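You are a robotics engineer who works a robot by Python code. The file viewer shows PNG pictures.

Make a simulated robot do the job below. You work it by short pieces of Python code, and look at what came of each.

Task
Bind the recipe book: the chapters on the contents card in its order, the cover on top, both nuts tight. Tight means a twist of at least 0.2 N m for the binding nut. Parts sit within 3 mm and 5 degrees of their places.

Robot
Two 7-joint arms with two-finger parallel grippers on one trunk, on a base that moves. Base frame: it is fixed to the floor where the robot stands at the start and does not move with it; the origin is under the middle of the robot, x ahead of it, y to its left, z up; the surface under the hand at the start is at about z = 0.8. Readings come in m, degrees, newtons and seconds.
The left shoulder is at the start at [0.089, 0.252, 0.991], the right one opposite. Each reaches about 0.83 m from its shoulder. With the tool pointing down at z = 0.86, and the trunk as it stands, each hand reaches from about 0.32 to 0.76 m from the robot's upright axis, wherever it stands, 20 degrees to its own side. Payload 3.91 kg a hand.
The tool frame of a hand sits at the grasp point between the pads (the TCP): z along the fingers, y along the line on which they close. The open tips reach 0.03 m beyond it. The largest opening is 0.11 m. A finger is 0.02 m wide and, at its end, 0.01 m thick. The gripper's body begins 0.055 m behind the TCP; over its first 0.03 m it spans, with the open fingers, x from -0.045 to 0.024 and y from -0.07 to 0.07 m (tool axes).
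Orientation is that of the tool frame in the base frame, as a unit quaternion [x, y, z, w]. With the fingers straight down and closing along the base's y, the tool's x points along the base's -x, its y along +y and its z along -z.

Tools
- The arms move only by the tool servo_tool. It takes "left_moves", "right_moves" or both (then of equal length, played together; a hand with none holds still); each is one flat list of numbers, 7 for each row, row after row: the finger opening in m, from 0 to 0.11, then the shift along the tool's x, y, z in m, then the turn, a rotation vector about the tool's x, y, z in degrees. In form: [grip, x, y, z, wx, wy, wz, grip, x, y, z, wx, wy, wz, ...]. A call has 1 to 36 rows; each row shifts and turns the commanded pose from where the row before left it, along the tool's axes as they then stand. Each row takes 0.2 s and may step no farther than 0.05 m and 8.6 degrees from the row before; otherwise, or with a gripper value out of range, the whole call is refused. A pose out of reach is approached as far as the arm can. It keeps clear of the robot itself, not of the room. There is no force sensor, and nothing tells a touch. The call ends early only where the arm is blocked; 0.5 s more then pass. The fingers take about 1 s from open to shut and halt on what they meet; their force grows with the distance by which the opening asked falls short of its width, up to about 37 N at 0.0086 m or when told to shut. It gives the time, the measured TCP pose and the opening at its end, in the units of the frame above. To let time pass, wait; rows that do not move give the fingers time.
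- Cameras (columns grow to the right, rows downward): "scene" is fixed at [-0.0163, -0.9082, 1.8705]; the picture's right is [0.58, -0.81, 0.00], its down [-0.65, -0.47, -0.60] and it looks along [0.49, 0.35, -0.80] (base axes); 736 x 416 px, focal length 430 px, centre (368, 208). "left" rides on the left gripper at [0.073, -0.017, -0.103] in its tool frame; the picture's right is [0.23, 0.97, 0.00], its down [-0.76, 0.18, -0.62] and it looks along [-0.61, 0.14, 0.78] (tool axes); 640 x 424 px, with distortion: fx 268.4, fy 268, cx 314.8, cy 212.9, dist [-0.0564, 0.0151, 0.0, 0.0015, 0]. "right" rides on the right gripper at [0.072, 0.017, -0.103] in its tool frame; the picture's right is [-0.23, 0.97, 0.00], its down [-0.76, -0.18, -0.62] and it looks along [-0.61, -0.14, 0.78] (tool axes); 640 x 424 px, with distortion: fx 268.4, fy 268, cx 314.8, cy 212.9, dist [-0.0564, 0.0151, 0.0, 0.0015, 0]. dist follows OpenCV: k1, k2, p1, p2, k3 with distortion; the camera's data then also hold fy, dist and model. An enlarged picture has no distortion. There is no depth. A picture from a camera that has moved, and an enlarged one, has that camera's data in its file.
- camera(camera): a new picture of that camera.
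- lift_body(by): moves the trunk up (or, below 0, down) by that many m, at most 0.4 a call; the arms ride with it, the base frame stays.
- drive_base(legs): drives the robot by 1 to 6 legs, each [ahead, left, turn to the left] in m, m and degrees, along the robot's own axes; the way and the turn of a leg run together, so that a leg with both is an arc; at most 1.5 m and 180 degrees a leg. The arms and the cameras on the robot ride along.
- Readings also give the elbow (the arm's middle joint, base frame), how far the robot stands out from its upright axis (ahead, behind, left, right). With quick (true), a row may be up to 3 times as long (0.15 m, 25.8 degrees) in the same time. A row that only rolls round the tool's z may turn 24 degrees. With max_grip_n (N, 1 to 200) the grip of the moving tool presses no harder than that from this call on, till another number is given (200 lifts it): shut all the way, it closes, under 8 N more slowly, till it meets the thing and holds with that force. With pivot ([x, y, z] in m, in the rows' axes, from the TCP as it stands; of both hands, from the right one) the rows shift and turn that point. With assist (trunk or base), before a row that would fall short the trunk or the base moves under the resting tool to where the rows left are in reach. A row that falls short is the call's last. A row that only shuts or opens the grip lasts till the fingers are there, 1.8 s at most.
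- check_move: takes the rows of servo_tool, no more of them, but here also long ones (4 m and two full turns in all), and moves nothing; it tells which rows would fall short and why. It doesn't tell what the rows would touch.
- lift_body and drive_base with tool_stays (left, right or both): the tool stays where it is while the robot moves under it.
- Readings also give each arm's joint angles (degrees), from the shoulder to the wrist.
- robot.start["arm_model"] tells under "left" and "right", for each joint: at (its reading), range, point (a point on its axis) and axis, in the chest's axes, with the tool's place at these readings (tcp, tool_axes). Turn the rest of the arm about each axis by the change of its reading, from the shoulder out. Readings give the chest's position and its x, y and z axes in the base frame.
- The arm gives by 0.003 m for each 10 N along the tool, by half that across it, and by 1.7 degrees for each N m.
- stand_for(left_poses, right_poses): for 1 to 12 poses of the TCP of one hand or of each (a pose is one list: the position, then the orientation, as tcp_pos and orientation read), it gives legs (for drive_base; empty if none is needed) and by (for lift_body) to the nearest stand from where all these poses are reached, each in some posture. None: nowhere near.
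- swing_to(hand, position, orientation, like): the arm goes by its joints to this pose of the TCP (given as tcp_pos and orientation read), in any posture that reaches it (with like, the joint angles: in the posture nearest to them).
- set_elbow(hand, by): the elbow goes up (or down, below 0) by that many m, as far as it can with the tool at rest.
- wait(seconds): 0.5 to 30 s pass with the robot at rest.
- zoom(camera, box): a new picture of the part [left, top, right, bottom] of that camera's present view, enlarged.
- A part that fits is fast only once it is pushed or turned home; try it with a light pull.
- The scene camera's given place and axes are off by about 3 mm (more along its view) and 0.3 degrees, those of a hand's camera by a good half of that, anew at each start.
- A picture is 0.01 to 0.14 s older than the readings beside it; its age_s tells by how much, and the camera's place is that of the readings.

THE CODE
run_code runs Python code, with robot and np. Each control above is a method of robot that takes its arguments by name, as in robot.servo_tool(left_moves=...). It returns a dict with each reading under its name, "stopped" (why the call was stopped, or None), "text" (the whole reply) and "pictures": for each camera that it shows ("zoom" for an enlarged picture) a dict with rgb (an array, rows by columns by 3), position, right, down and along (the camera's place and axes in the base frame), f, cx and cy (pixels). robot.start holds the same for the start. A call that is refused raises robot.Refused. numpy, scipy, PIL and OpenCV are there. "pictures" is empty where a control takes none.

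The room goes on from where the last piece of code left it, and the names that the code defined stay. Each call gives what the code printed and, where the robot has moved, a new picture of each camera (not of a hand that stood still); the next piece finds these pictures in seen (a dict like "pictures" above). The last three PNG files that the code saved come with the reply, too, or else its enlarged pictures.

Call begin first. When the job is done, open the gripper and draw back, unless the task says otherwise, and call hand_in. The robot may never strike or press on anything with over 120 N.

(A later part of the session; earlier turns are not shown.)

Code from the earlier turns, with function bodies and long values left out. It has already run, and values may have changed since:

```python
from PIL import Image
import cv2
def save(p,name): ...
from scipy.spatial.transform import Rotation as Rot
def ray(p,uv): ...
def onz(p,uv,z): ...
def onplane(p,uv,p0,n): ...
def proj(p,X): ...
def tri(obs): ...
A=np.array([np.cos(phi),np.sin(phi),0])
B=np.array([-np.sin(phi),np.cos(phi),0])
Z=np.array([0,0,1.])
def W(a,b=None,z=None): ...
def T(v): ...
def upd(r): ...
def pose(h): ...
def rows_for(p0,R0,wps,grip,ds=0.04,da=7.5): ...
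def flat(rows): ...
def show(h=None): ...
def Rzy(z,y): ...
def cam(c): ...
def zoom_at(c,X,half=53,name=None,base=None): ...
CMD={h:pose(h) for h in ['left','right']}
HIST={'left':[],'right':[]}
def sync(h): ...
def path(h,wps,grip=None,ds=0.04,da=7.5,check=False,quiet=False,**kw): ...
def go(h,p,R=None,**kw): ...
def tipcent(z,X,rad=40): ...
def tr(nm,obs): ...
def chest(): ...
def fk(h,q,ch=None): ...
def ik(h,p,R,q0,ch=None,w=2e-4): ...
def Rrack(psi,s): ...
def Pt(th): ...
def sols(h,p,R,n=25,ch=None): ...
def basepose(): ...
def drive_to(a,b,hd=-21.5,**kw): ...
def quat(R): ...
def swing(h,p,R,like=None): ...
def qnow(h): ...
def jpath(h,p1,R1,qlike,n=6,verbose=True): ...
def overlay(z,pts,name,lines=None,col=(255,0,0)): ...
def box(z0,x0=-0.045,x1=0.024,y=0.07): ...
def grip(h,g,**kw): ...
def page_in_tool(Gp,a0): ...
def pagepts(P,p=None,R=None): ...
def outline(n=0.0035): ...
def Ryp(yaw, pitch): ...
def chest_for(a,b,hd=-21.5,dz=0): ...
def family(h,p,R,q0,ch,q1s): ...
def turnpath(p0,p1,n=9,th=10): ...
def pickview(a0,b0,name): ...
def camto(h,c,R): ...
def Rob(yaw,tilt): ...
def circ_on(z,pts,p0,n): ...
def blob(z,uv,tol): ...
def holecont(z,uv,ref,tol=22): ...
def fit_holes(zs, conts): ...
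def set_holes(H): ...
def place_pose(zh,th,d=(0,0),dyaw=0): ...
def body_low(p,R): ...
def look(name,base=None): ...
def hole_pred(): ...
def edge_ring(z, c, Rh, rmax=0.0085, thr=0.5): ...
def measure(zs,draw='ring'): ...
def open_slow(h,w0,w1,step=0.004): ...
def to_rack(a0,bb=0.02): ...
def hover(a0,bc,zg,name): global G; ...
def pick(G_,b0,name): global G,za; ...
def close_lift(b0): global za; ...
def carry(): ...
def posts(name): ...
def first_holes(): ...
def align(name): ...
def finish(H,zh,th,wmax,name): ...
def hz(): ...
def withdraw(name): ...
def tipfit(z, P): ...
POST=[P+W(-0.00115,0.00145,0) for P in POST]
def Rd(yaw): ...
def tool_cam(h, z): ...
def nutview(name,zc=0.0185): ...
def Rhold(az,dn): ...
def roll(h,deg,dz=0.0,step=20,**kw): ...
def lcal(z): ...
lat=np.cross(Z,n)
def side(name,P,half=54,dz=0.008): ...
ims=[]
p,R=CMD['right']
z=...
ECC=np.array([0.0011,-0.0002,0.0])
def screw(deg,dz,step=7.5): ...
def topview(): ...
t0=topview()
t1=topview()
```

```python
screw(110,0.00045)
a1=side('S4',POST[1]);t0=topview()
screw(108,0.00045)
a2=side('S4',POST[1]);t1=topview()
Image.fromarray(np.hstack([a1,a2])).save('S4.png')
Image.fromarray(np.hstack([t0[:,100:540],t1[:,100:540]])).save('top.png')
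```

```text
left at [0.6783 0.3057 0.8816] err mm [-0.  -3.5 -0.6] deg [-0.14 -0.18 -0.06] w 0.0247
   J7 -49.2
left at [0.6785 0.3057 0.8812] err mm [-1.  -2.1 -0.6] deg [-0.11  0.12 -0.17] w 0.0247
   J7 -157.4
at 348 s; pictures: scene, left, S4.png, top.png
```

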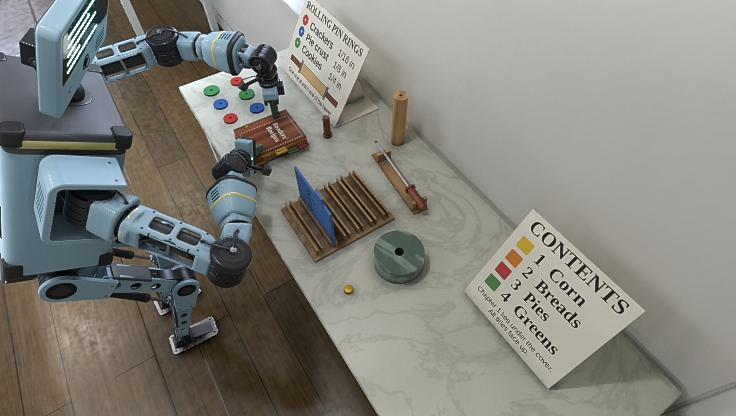

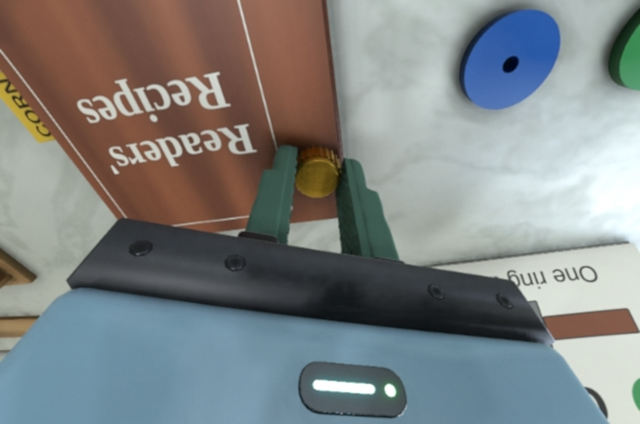

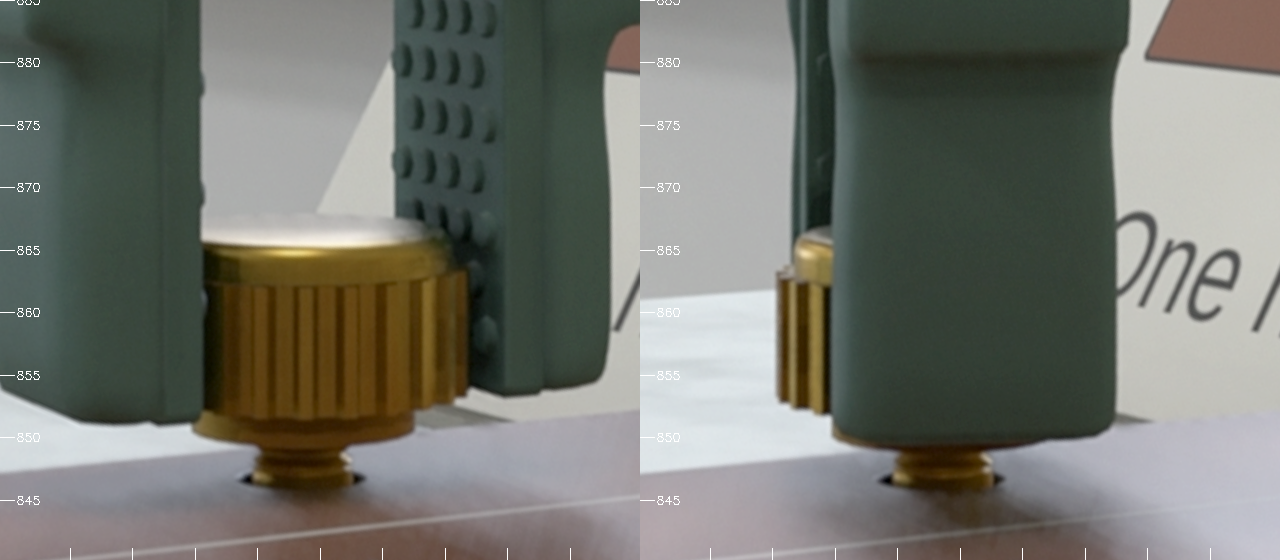

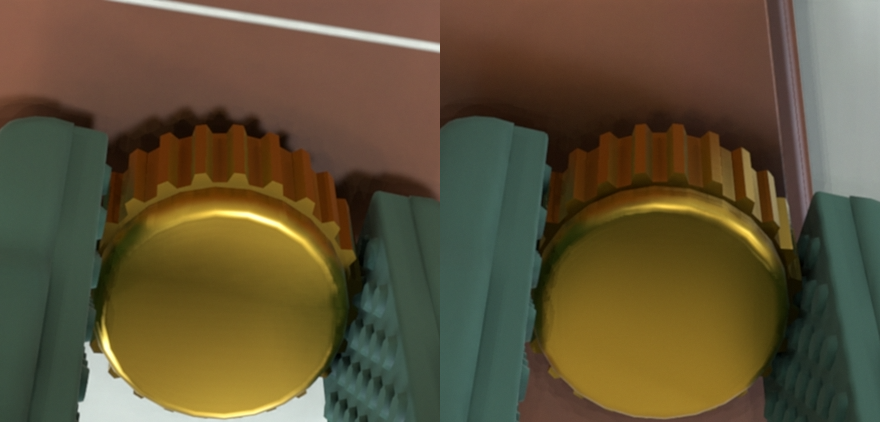

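```python
print(T(CMD['left'][0]))
grip('left',0.04)
p,R=CMD['left'];c=p+R@np.array([0.0013,-0.0002,0]);c[2]+=0.0012
go('left',c,R)
roll('left',-315)
ECC=np.zeros(3)
nutview('Lf6',0.0190)
side('S4',POST[1]);
```

```text
[0.6795 0.3078 0.8818]
left width 0.0403 [0.6802 0.3064 0.8815]
left at [0.6797 0.3062 0.8836] err mm [ 1.4 -1.9  0.6] deg [-0.11  0.   -0.27] w 0.0403
left at [0.6788 0.3065 0.8827] err mm [ 0.6 -1.6 -0.3] deg [0.26 0.01 0.47] w 0.0403 J7 156.7
at 352 s; pictures: scene, left, Lf6.png, S4.png
```

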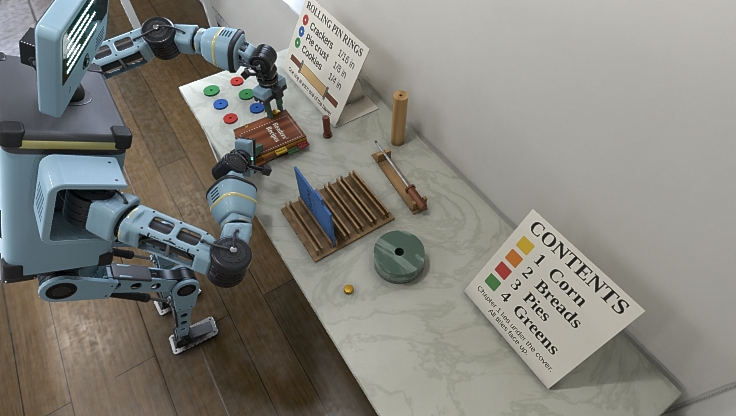

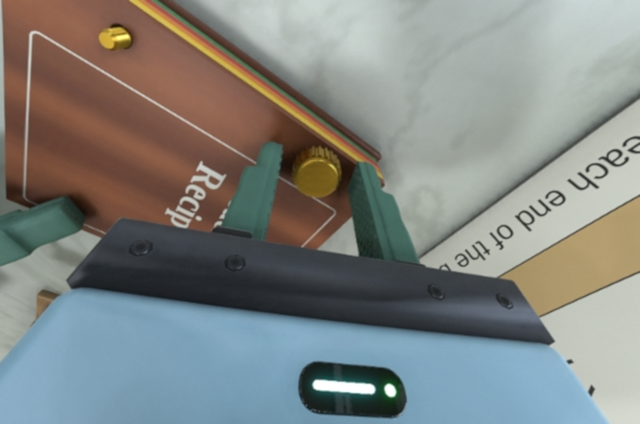

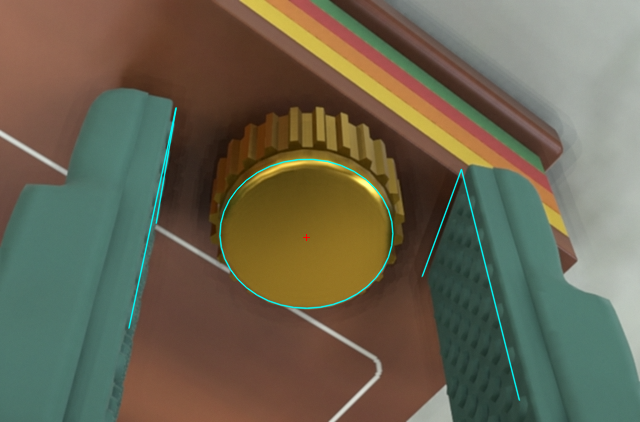

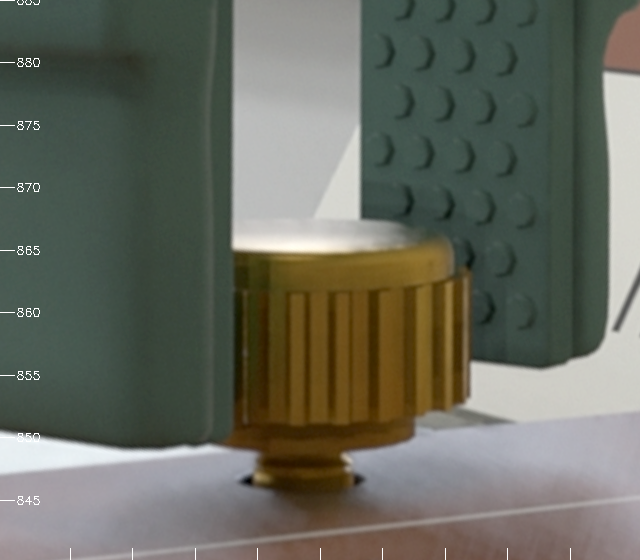

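```python
def stroke(total=315,feed=0.0011,parts=2,P=None,fmax=25):
    grip('left',0.0,max_grip_n=fmax);ts=[topview()]
    for k in range(parts):
        screw(total/parts,feed/parts);ts.append(topview())
    Image.fromarray(np.hstack([t[:300,140:500] for t in ts])).save('top.png')
    grip('left',0.04)
    roll('left',-total)
    side('S4',P)
stroke(P=POST[1])
```

```text
left width 0.0252 [0.6785 0.3067 0.8829]
left at [0.6786 0.3062 0.8825] err mm [ 0.4 -1.9  0.1] deg [-0.05 -0.22  0.1 ] w 0.0252
   J7 0.4
left at [0.6783 0.3056 0.8819] err mm [ 0.1 -2.6  0. ] deg [0.   0.   0.09] w 0.0252
   J7 -157.2
left width 0.0398 [0.678  0.306  0.8819]
left at [0.6778 0.3065 0.8807] err mm [-0.4 -1.6 -1.2] deg [ 0.01 -0.26  0.15] w 0.0398 J7 157.0
at 368 s; pictures: scene, top.png, S4.png
```

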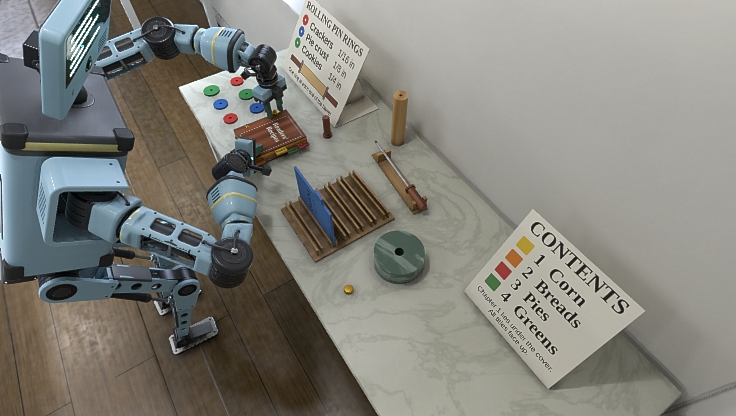

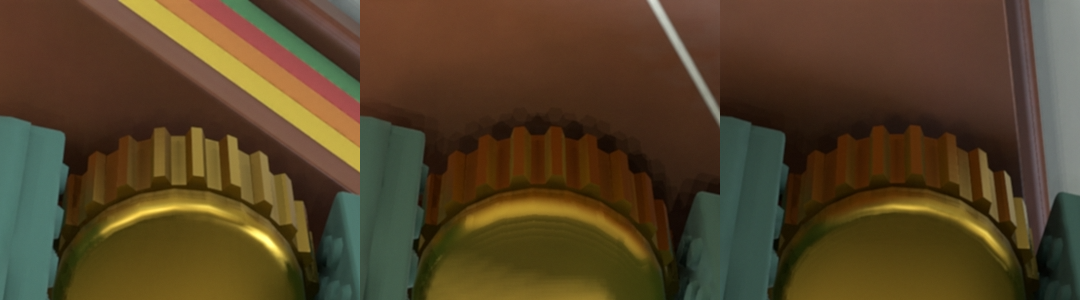

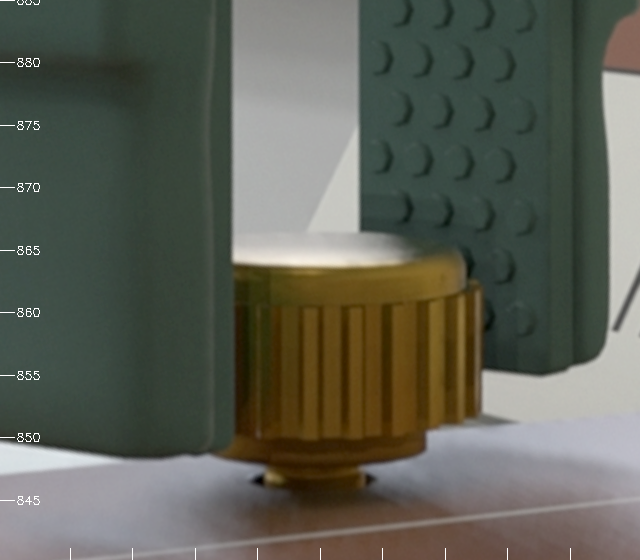

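```python
nutview('Lf6',0.0190)
p,R=CMD['left'];go('left',p-lat*0.0011,R)
stroke(P=POST[1])
```

```text
left at [0.6792 0.3058 0.8826] err mm [ 0.  -1.8  0.7] deg [ 0.01 -0.26  0.15] w 0.0398
left width 0.0242 [0.6796 0.3059 0.8811]
left at [0.6795 0.3068 0.882 ] err mm [ 0.4 -0.8  0.7] deg [0.14 0.09 0.  ] w 0.0242
   J7 0.2
left at [0.6798 0.3066 0.8815] err mm [ 0.7 -1.   0.7] deg [-0.   -0.11  0.09] w 0.0242
   J7 -156.6
left width 0.0406 [0.6784 0.3053 0.8834]
left at [0.6801 0.3062 0.8809] err mm [ 0.9 -1.4  0.1] deg [0.   0.   0.15] w 0.0406 J7 156.8
at 383 s; pictures: scene, Lf6.png, top.png, S4.png
```

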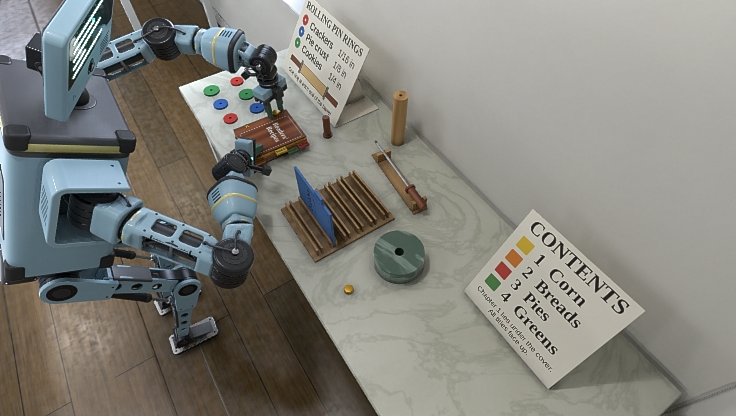

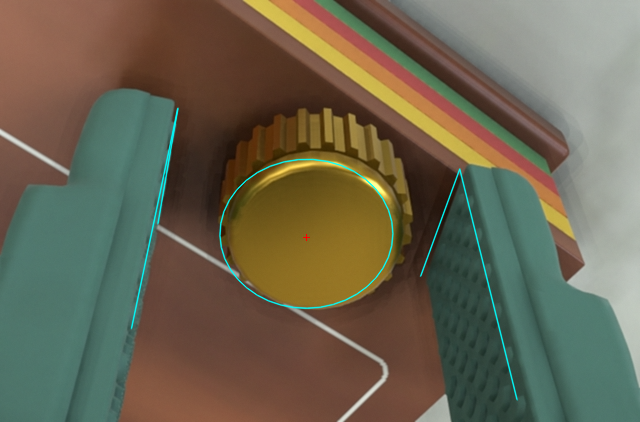

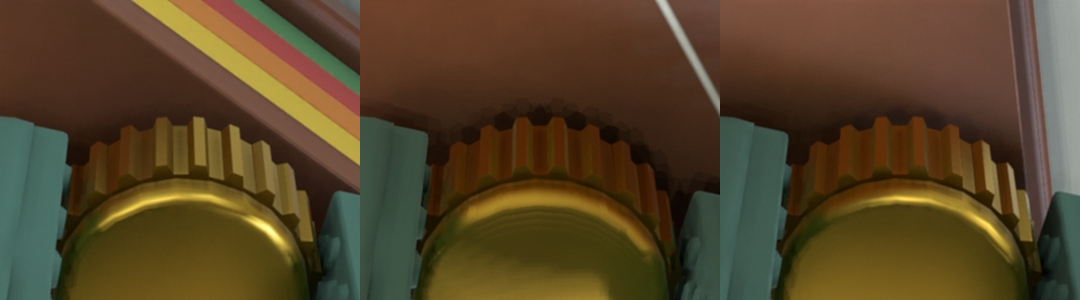

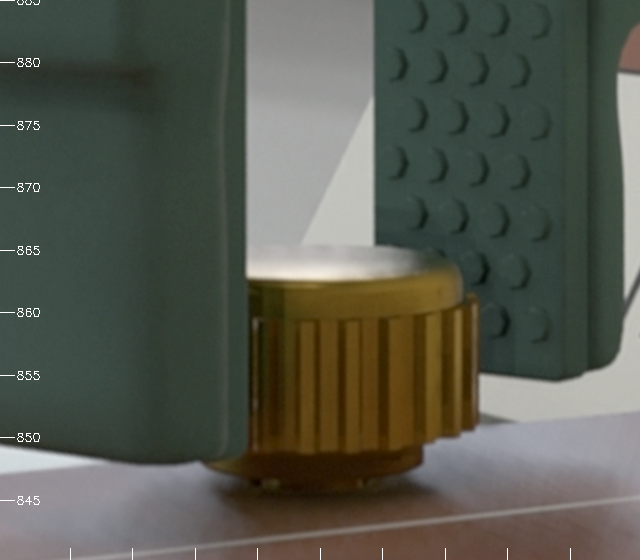

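```python
def steps(n,deg=40,feed=0.00012):
    ts=[topview()]
    for k in range(n):
        screw(deg,feed);ts.append(topview())
    ims=[t[90:230,170:470] for t in ts]
    while len(ims)%3: ims.append(np.zeros_like(ims[0]))
    Image.fromarray(np.vstack([np.hstack(ims[i::len(ims)//3]) for i in range(len(ims)//3)])).save('top.png')
grip('left',0.0,max_grip_n=25)
steps(8,39)
side('S4',POST[1]);
```

```text
left width 0.0251 [0.68   0.306  0.8812]
left at [0.6779 0.304  0.8818] err mm [-1.3 -3.6  1.1] deg [ 0.25 -0.07  0.45] w 0.0251
   J7 118.6
left at [0.6779 0.3042 0.8817] err mm [-1.3 -3.4  1.1] deg [0.15 0.21 0.13] w 0.0251
   J7 79.5
left at [0.678  0.3044 0.8817] err mm [-1.2 -3.2  1.3] deg [0.16 0.49 0.37] w 0.0251
   J7 40.6
left at [0.6781 0.3046 0.8816] err mm [-1.  -2.9  1.3] deg [0.   0.   0.15] w 0.0251
   J7 2.1
left at [0.6802 0.3058 0.8828] err mm [ 1.  -1.8  2.6] deg [0.31 0.08 0.37] w 0.0251
   J7 -36.6
left at [0.6801 0.3063 0.8808] err mm [ 0.9 -1.3  0.7] deg [-0.07  0.09  0.12] w 0.0251
   J7 -75.9
left at [0.6802 0.3061 0.8808] err mm [ 1.  -1.5  0.8] deg [0.11 0.04 0.32] w 0.0251
   J7 -114.6
left at [0.6796 0.306  0.8809] err mm [ 0.5 -1.6  1.1] deg [ 0.23 -0.11 -0.08] w 0.0251
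   J7 -153.5
at 397 s; pictures: scene, left, top.png, S4.png
```

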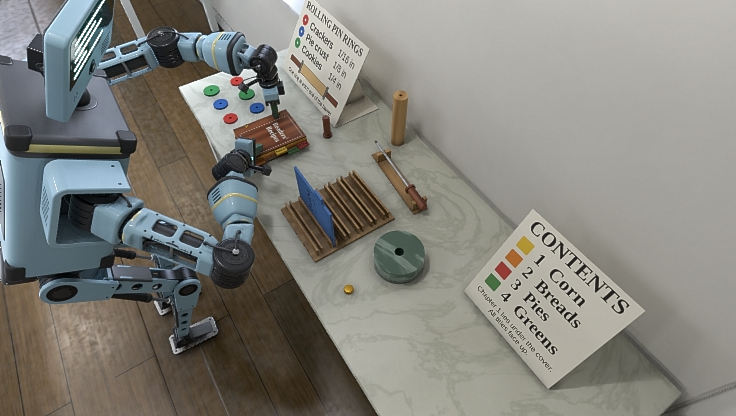

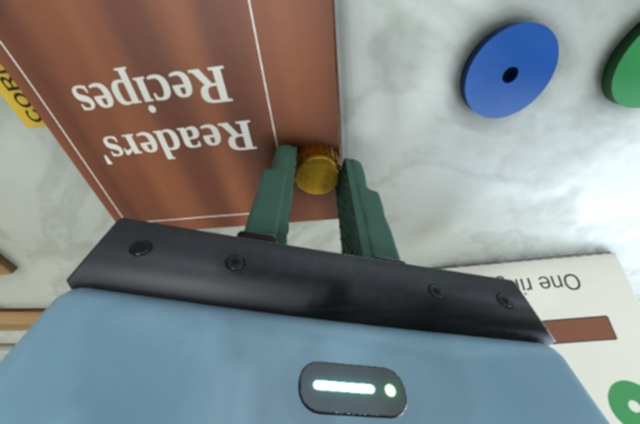

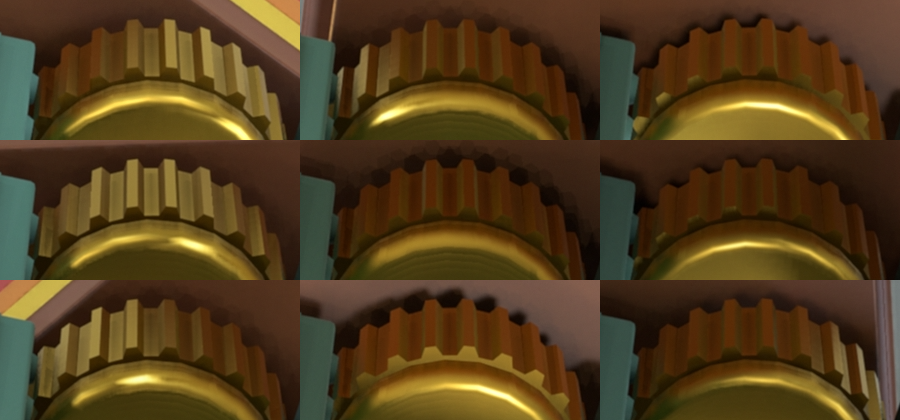

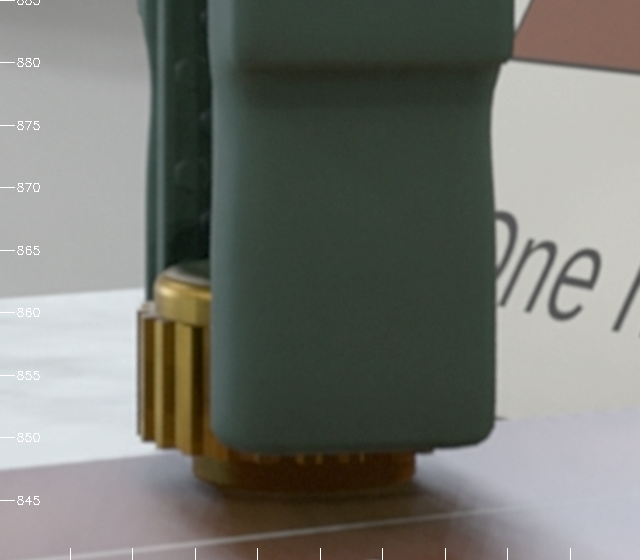

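```python
grip('left',0.04)
roll('left',-312)
side('S4',POST[1])
nutview('Lf6',0.0190)
grip('left',0.0,max_grip_n=25)
steps(5,20,0.00005)
```

```text
left width 0.04 [0.6788 0.3059 0.8828]
left at [0.6796 0.3048 0.8825] err mm [ 0.4 -2.8  2.7] deg [ 0.21 -0.09  0.31] w 0.04 J7 157.1
left width 0.0247 [0.6797 0.3057 0.8827]
left at [0.6796 0.3056 0.8826] err mm [ 0.4 -1.9  2.8] deg [ 0.35 -0.09  0.28] w 0.0247
   J7 137.2
left at [0.6794 0.3057 0.8825] err mm [ 0.3 -1.9  2.8] deg [0.32 0.17 0.17] w 0.0247
   J7 117.2
left at [0.6793 0.3058 0.8825] err mm [ 0.1 -1.7  2.8] deg [0.09 0.07 0.35] w 0.0247
   J7 97.7
left at [0.6792 0.3059 0.8824] err mm [ 0.1 -1.7  2.8] deg [0.26 0.26 0.28] w 0.0247
   J7 77.8
left at [0.6798 0.3059 0.881 ] err mm [ 0.6 -1.7  1.4] deg [0.11 0.03 0.21] w 0.0247
   J7 57.6
at 407 s; pictures: scene, left, S4.png, Lf6.png, top.png
```

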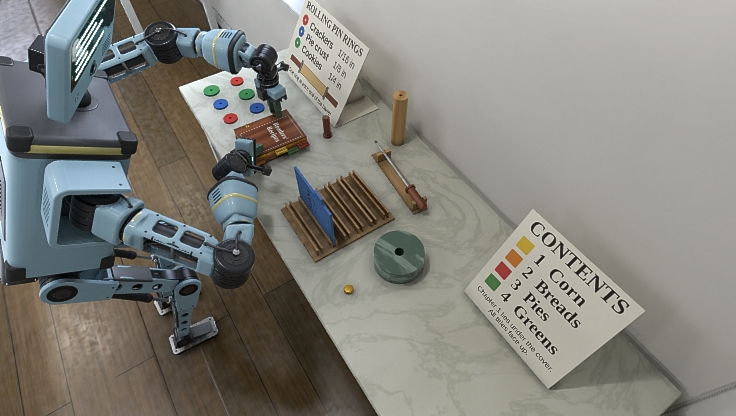

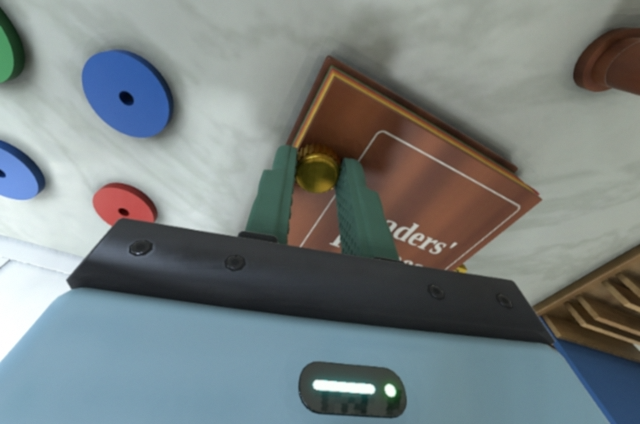

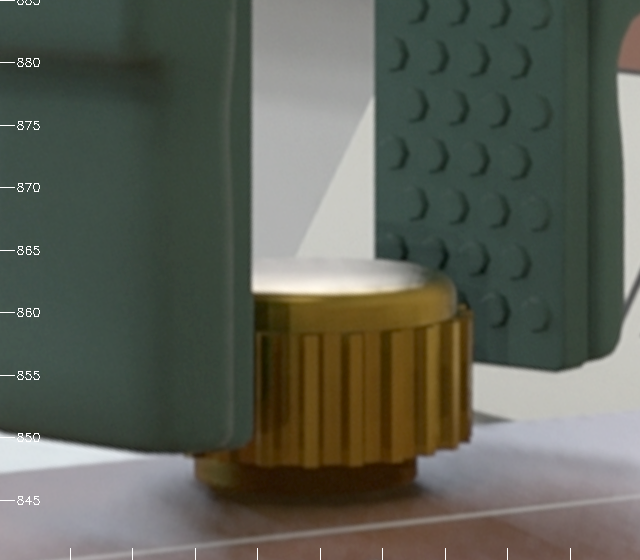

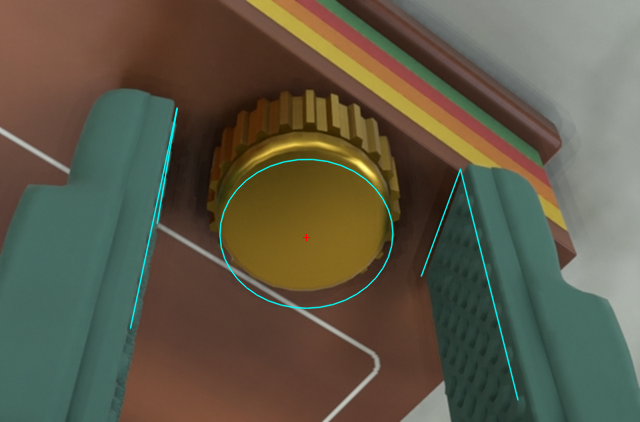

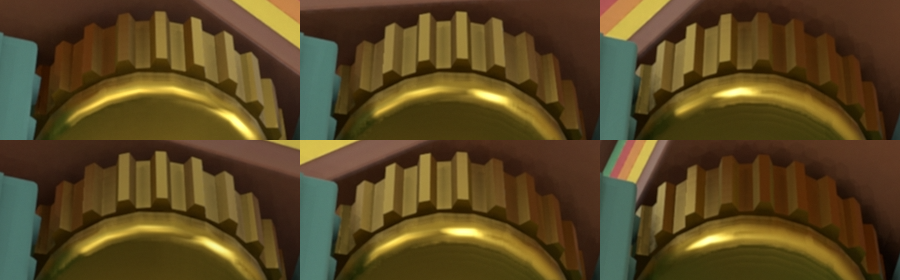

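```python
steps(5,20,0.00005)
side('S4',POST[1]);
```

```text
left at [0.6797 0.3061 0.881 ] err mm [ 0.5 -1.5  1.5] deg [0.   0.   0.43] w 0.0247
   J7 38.0
left at [0.6797 0.3063 0.881 ] err mm [ 0.5 -1.2  1.5] deg [-0.11  0.01  0.57] w 0.0247
   J7 18.3
left at [0.6792 0.3076 0.8831] err mm [0.  0.1 3.7] deg [-0.14 -0.09  0.28] w 0.0247
   J7 -1.7
left at [0.6794 0.3077 0.8831] err mm [0.2 0.1 3.7] deg [-0.06  0.15  0.47] w 0.0247
   J7 -21.4
left at [0.6799 0.3074 0.883 ] err mm [ 0.7 -0.2  3.7] deg [0.   0.   0.28] w 0.0247
   J7 -41.6
at 413 s; pictures: scene, left, top.png, S4.png
```

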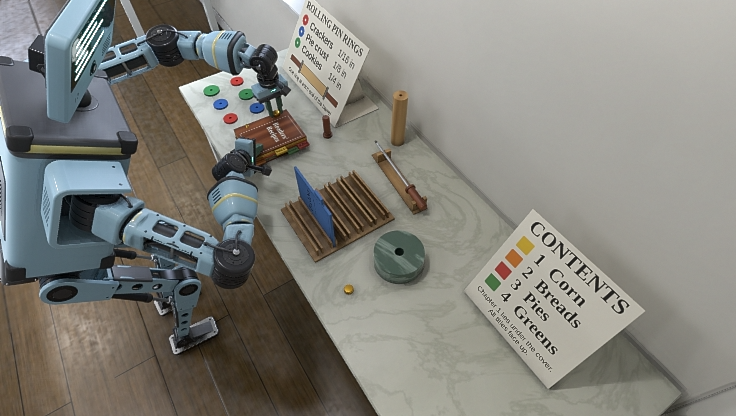

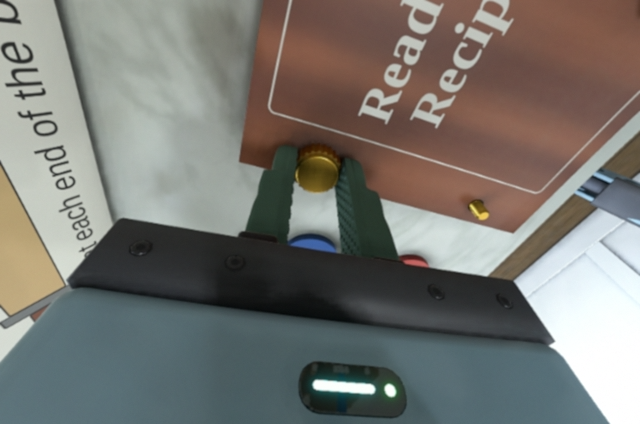

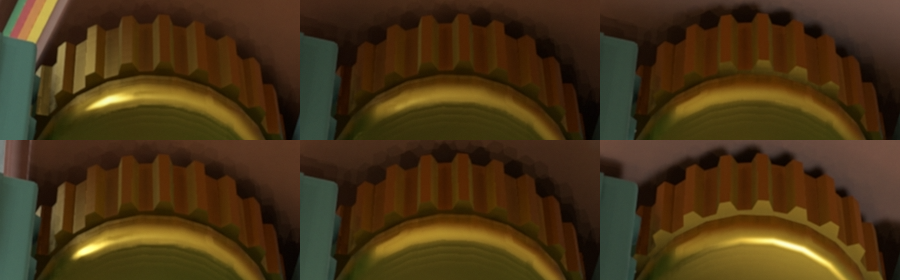

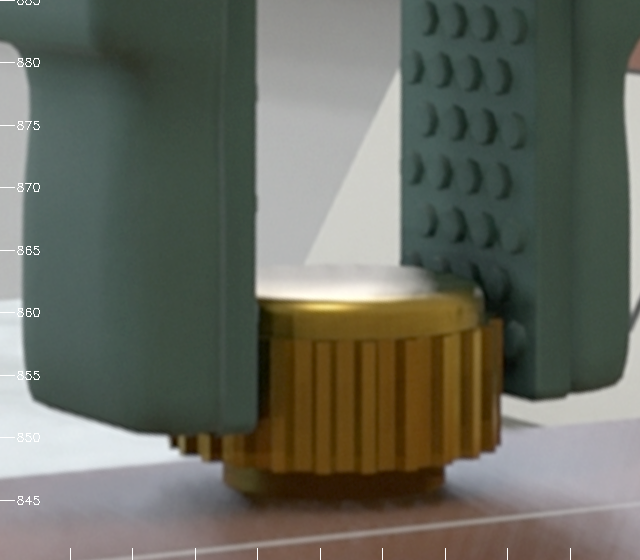

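```python
steps(5,20,0.0)
side('S4',POST[1]);
```

```text
left at [0.6792 0.3077 0.8831] err mm [-0.   0.2  3.8] deg [ 0.25 -0.24  0.32] w 0.0247
   J7 -60.9
left at [0.68   0.3067 0.8827] err mm [ 0.8 -0.9  3.4] deg [-0.07  0.09  0.1 ] w 0.025
   J7 -81.6
left at [0.6804 0.3069 0.883 ] err mm [ 1.2 -0.7  3.7] deg [-0.05 -0.15  0.17] w 0.0247
   J7 -101.3
left at [0.6792 0.3063 0.8833] err mm [ 0.  -1.2  4. ] deg [-0.03  0.11  0.32] w 0.025
   J7 -121.3
left at [0.679  0.3066 0.8836] err mm [-0.2 -1.   4.3] deg [ 0.03 -0.23  0.32] w 0.0244
   J7 -140.9
at 418 s; pictures: scene, left, top.png, S4.png
```

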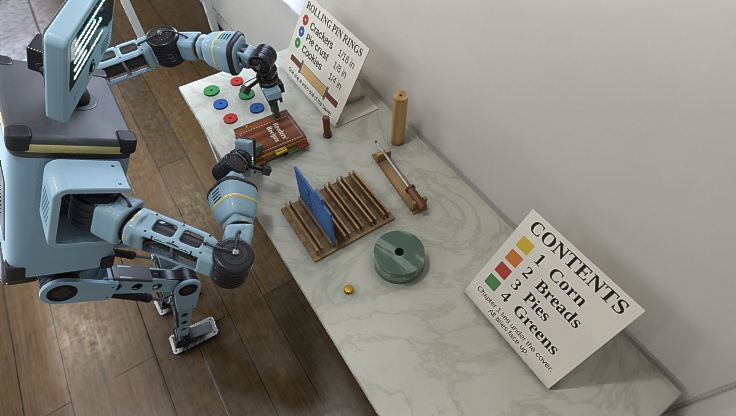

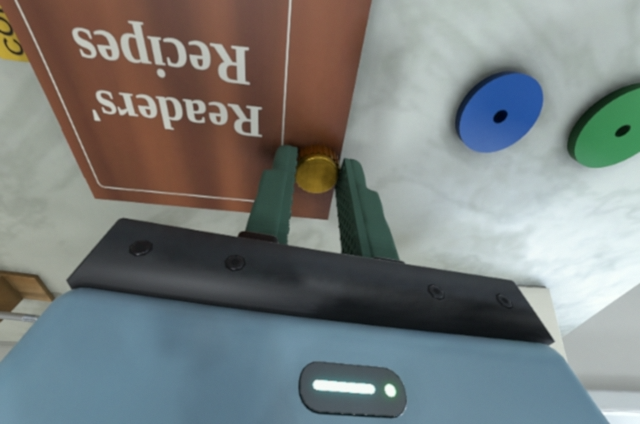

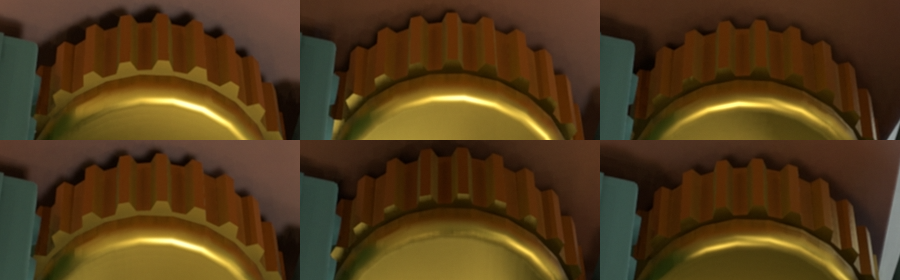

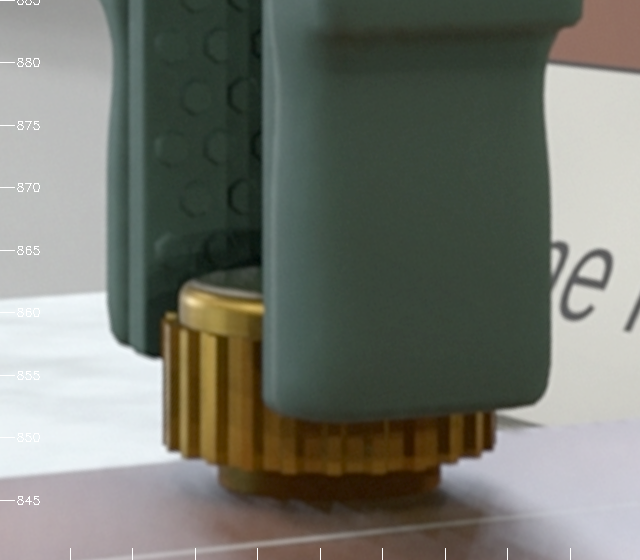

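```python
r=grip('left',0.04)
print(r['text'])
print('cmd',T(CMD['left'][0]),T(CMD['right'][0]));show()
side('S4',POST[1]);
```

```text
left width 0.0398 [0.6781 0.3063 0.8822]
time_s: 418.8
left_tcp_pos: [0.7432, 0.0365, 0.8822]
left_orientation: [0.254, 0.967, 0.0, 0.002]
left_width: 0.0398
left_joint angles: [124.7, 6.3, -97.4, 53.6, -83.5, 86.2, -141.3]
left_elbow: [0.6007, 0.309, 1.0893]
right_tcp_pos: [0.5727, -0.0418, 0.8667]
right_orientation: [0.714, -0.468, 0.287, -0.434]
right_width: 0.0001
right_joint angles: [88.2, 49.5, -75.7, 126.8, -154.7, 41.6, 137.1]
right_elbow: [0.2081, -0.3353, 0.9492]
left joints allow a turn about the tool's z of: [30.0, -320.0]
trunk travel left (down, up): [-0.335, 0.179]
robot x, y, heading: [0.1309, 0.2175, -21.4]
stands out: [0.692, 0.309, 0.332, 0.556]
chest position: [0.1801, 0.1968, 1.0851]
chest axes: [[0.7944, -0.3103, -0.5221], [0.3638, 0.9315, -0.0001], [0.4864, -0.1898, 0.8529]]
cmd [0.6792 0.3076 0.8793] [0.5463 0.1713 0.8661]
left tcp(T) [0.6781 0.3063 0.8822] w 0.0398 z [ 0.004   0.0005 -1.    ] y [0.138  0.9904 0.001 ] 
   q [124.7, 6.3, -97.4, 53.6, -83.5, 86.2, -141.3] elbow [0.4457 0.5077 1.0893]
right tcp(T) [0.5482 0.171  0.8667] w 0.0001 z [ 0.6309  0.6261 -0.4583] y [-0.3224 -0.3257 -0.8888] 
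   q [88.2, 49.5, -75.7, 126.8, -154.7, 41.6, 137.1] elbow [ 0.3165 -0.2357  0.9492]
at 419 s; pictures: scene, left, S4.png
```

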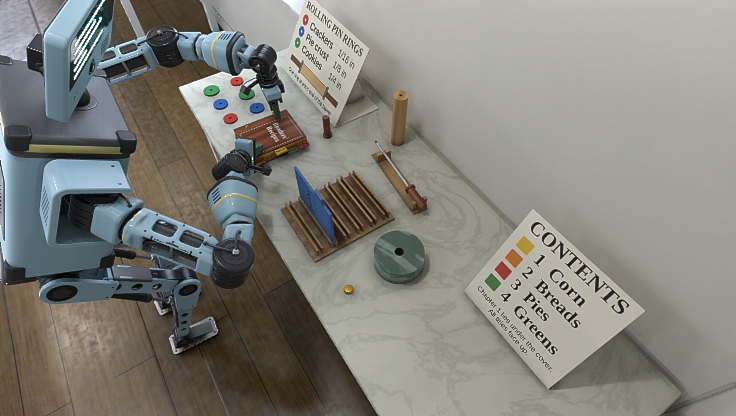

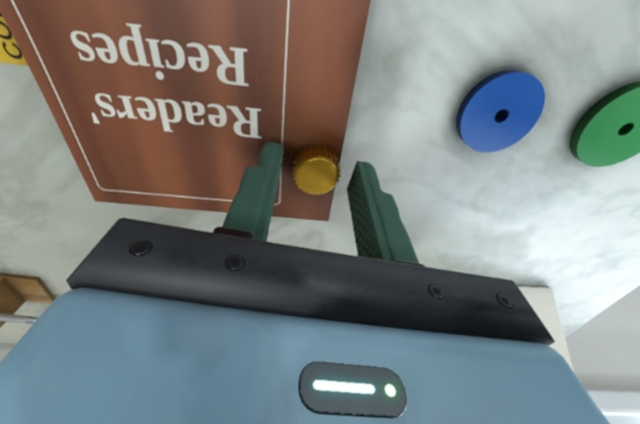

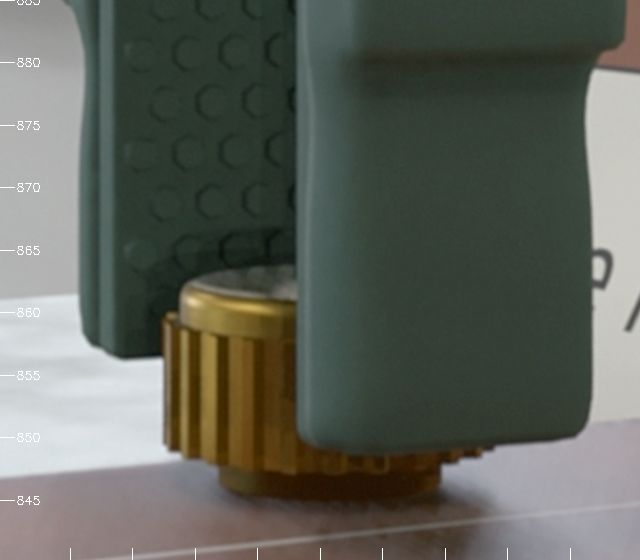

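```python
roll('left',-200)
p,R=CMD['left'];go('left',p-Z*0.0032,R,ds=0.002)
nutview('Lf6',0.0175)
side('S4',POST[1]);
```

```text
left at [0.6785 0.3064 0.8825] err mm [-0.7 -1.2  3.2] deg [0.04 0.25 0.32] w 0.0398 J7 57.9
left at [0.6794 0.305  0.8787] err mm [ 0.2 -2.6  2.6] deg [ 0.08  0.14 -0.26] w 0.0398
at 422 s; pictures: scene, left, Lf6.png, S4.png
```

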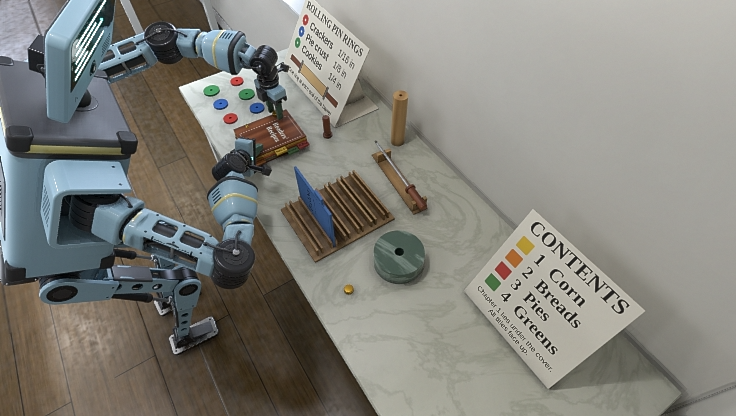

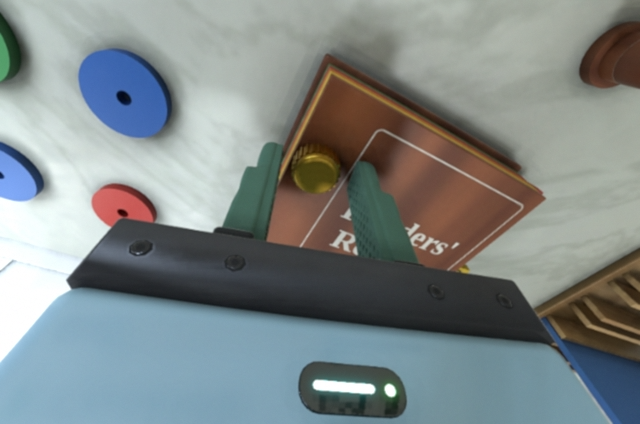

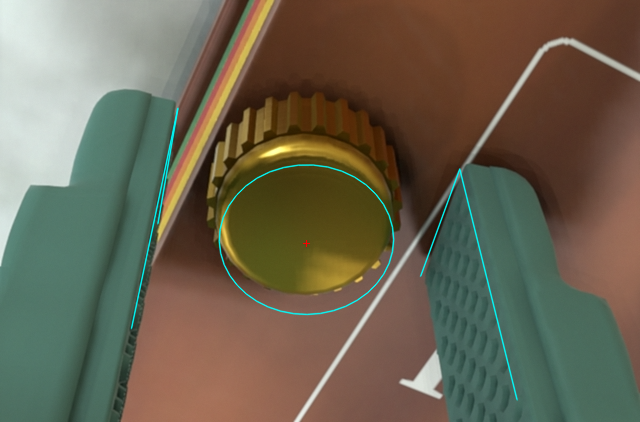

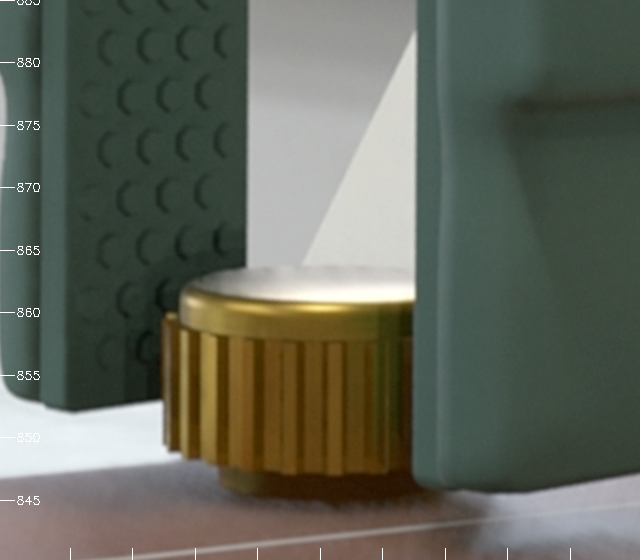

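```python
p,R=CMD['left'];go('left',p+R@np.array([0.0013,-0.0003,0]),R)
grip('left',0.0,max_grip_n=200)
steps(8,10,0.0)
```

```text
left at [0.679  0.3064 0.8802] err mm [-1.4 -1.8  4.1] deg [ 0.08  0.14 -0.14] w 0.0398
left width 0.025 [0.6789 0.3063 0.8802]
left at [0.6802 0.3059 0.8804] err mm [-0.2 -2.3  4.3] deg [0.   0.   0.05] w 0.0244
   J7 47.5
left at [0.6805 0.3058 0.8804] err mm [ 0.1 -2.4  4.3] deg [-0.09 -0.24  0.32] w 0.0244
   J7 37.9
left at [0.6799 0.3056 0.8789] err mm [-0.5 -2.6  2.8] deg [-0.11 -0.    0.24] w 0.0244
   J7 27.7
left at [0.6802 0.3052 0.8789] err mm [-0.2 -2.9  2.8] deg [-0.23  0.01  0.47] w 0.0244
   J7 18.0
left at [0.6796 0.3054 0.8791] err mm [-0.8 -2.7  3. ] deg [-0.03 -0.23  0.58] w 0.0246
   J7 8.4
left at [0.6797 0.3053 0.8793] err mm [-0.7 -2.9  3.2] deg [-0.14 -0.09  0.44] w 0.0246
   J7 -1.6
left at [0.6799 0.3052 0.8802] err mm [-0.4 -2.9  4.1] deg [-0.04 -0.11  0.53] w 0.0244
   J7 -11.5
left at [0.6799 0.3056 0.8805] err mm [-0.5 -2.6  4.4] deg [-0.06  0.15  0.8 ] w 0.0247
   J7 -21.4
at 430 s; pictures: scene, left, top.png
```

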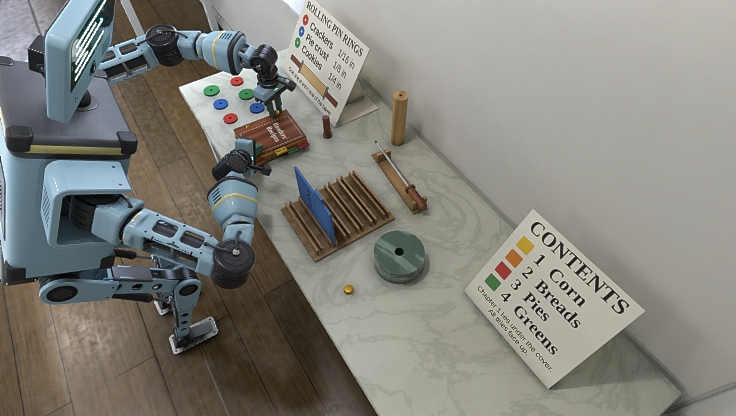

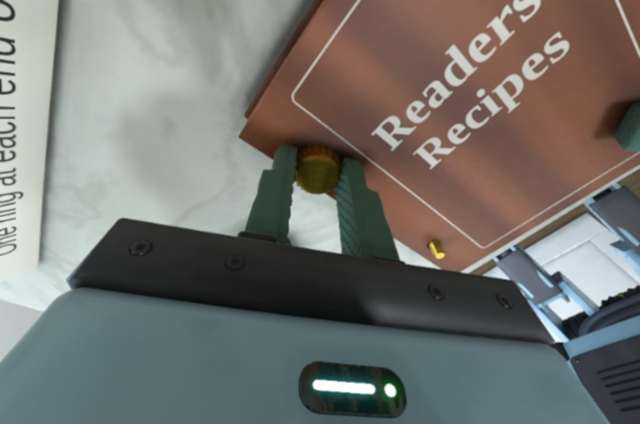

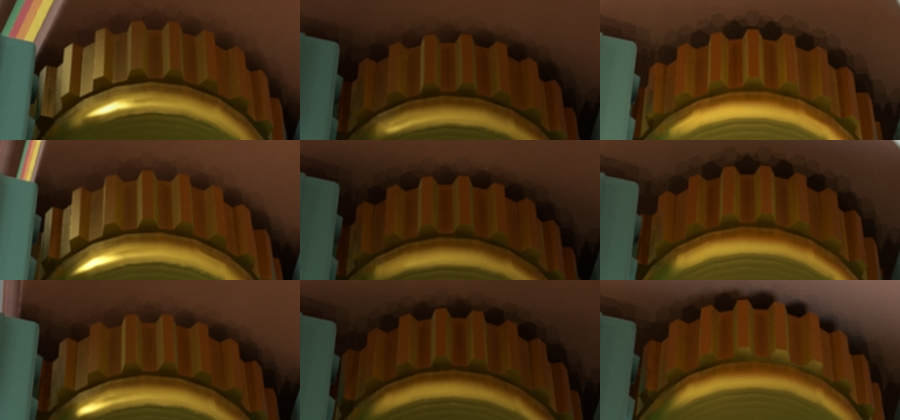

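```python
def ortho(p,c,zp=0.8455,s=0.0003,n=600):
    g=(np.arange(n)-n/2)*s;X=np.array([c[0],c[1],zp])+g[None,:,None]*A+g[:,None,None]*B
    uv=proj(p,X.reshape(-1,3)).reshape(n,n,2).astype(np.float32);return uv
def springback(P):
    box=[200,0,520,140]
    z1=robot.zoom(camera='left',box=box)['pictures']['zoom'];q1=qnow('left');R1=pose('left')[1]
    grip('left',0.04);upd(robot.wait(seconds=0.7))
    z2=robot.zoom(camera='left',box=box)['pictures']['zoom'];q2=qnow('left');R2=pose('left')[1]
    g1,g2=[cv2.cvtColor(z['rgb'],cv2.COLOR_RGB2GRAY) for z in (z1,z2)]
    m=np.zeros_like(g1);m[:int(g1.shape[0]*0.8)]=255
    f=cv2.goodFeaturesToTrack(g1,150,0.04,8,mask=m);f2,st,er=cv2.calcOpticalFlowPyrLK(g1,g2,f,None,winSize=(25,25))
    k=st[:,0]==1;X1=np.array([onz(z1,uv,0.8455)[:2] for uv in f[k,0]]);X2=np.array([onz(z1,uv,0.8455)[:2] for uv in f2[k,0]])
    M,inl=cv2.estimateAffinePartial2D((X1*1000).astype(np.float32),(X2*1000).astype(np.float32),ransacReprojThreshold=0.15)
    print('picture: scene turned by',round(np.degrees(np.arctan2(M[1,0],M[0,0])),3),'deg (ccw +), inliers',int(inl.sum()),'of',k.sum(),'scale',np.hypot(M[0,0],M[1,0]))
    print('joints change',q2-q1,'reading yaw change',np.degrees(Rot.from_matrix(R2@R1.T).as_rotvec()))
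    Image.fromarray(np.vstack([z1['rgb'],z2['rgb']])).save('sb.png')
springback(POST[1])
side('S4',POST[1]);
```

```text
left width 0.0396 [0.6795 0.3054 0.88  ]
picture: scene turned by 0.824 deg (ccw +), inliers 68 of 74 scale 1.0072450053926338
joints change [ 0.   0.  -0.1  0.1 -0.1  0.  -0.5] reading yaw change [ 0.163  -0.1602 -0.6485]
at 432 s; pictures: scene, left, sb.png, S4.png
```

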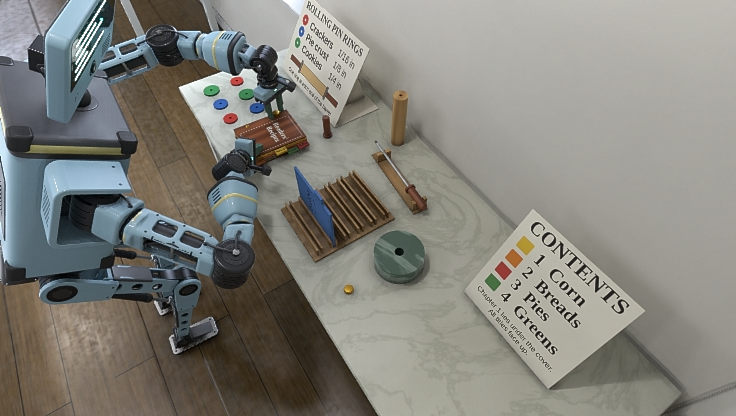

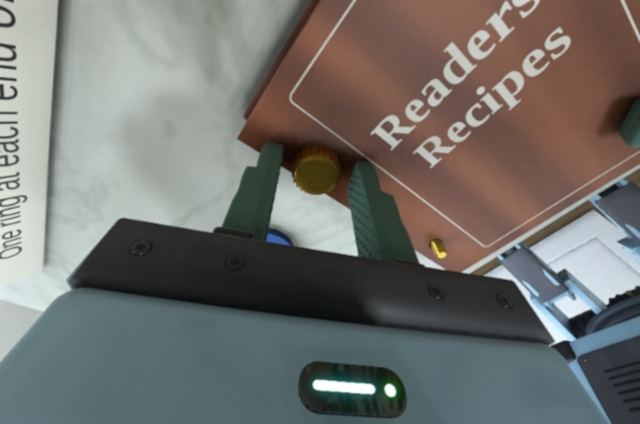

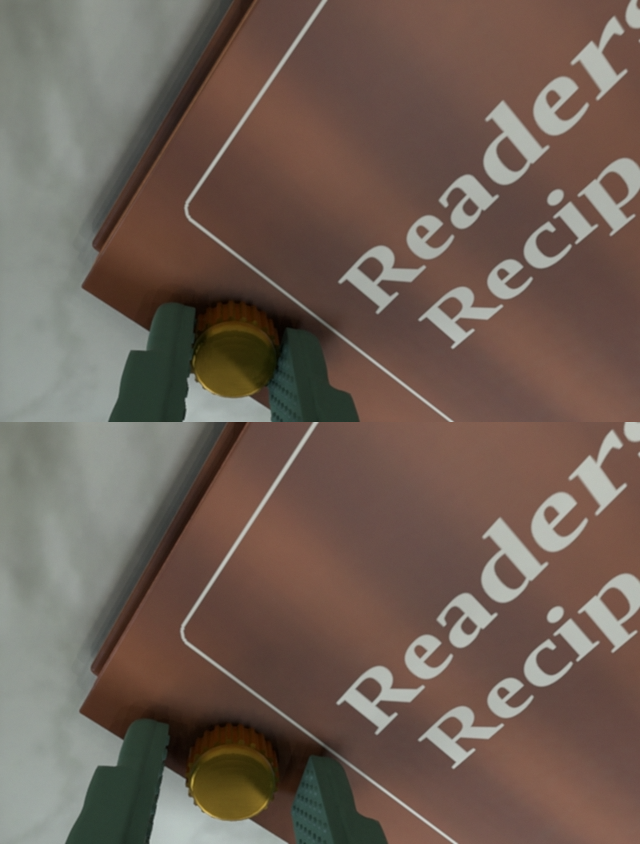

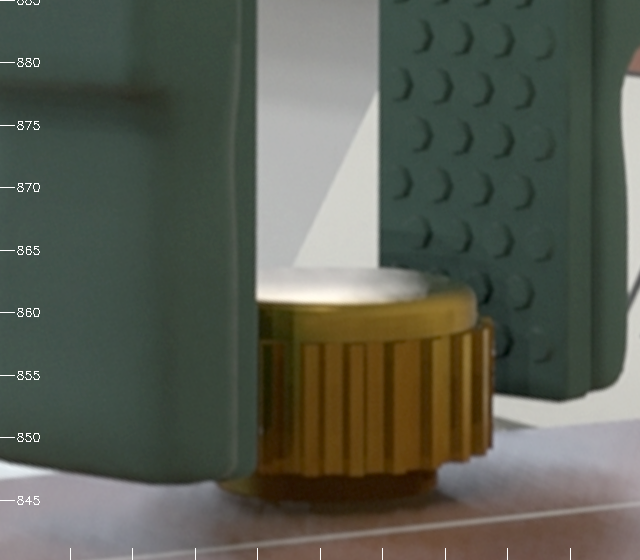

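```python
p,R=CMD['left'];go('left',p+Z*0.05,R,ds=0.02)
p,R=CMD['right'];go('right',p+Z*0.03,R,ds=0.01)
path('right',[(W(0.50,0.10,0.98),R),(W(0.47,0.05,1.08),R)])
go('left',W(0.60,0.33,1.09),CMD['left'][1])
print(T(CMD['left'][1][:,1]))
roll('left',90)
drive_to(0.0,-0.38)
show()
N2=W(0.554,-0.388,0.812)
path('left',[(W(0.53,-0.388,1.09),Rd(15)),(W(0.535,-0.388,0.96),Rd(15))],check=True);
```

```text
left at [0.6806 0.3055 0.9291] err mm [ 0.2 -2.6  3. ] deg [0.15 0.06 0.15] w 0.0396
right at [0.5466 0.1702 0.8971] err mm [ 0.3 -1.1  1. ] deg [-0.1  -0.1   0.04] w 0.0001
right at [0.4693 0.0493 1.0822] err mm [-0.7 -0.7  2.2] deg [-0.03 -0.21  0.02] w 0.0001
left at [0.5988 0.3259 1.0886] err mm [-1.2 -4.1 -1.4] deg [0.15 0.06 0.15] w 0.0396
[-0.9272 -0.3746  0.    ]
left at [0.599  0.3277 1.0926] err mm [-1.  -2.3  2.6] deg [0.11 0.04 0.07] w 0.0396 J7 -100.1
base (array([-0.0164, -0.3901]), -22.7)
left tcp(T) [ 0.5524 -0.3268  1.093 ] w 0.0396 z [ 0.  0. -1.] y [-0.359   0.9333  0.    ] 
   q [142.3, 15.8, -88.4, 71.4, -72.6, 103.3, -100.0] elbow [ 0.3773 -0.0894  1.2026]
right tcp(T) [ 0.4161 -0.6039  1.082 ] w 0.0001 z [ 0.6399  0.6091 -0.4685] y [-0.3361 -0.3264 -0.8835] 
   q [111.6, 79.8, -58.5, 142.9, -97.4, 46.8, 116.9] elbow [ 0.1378 -0.9715  1.0854]
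6 every row is in reach
at 445 s; pictures: scene, right, left
```

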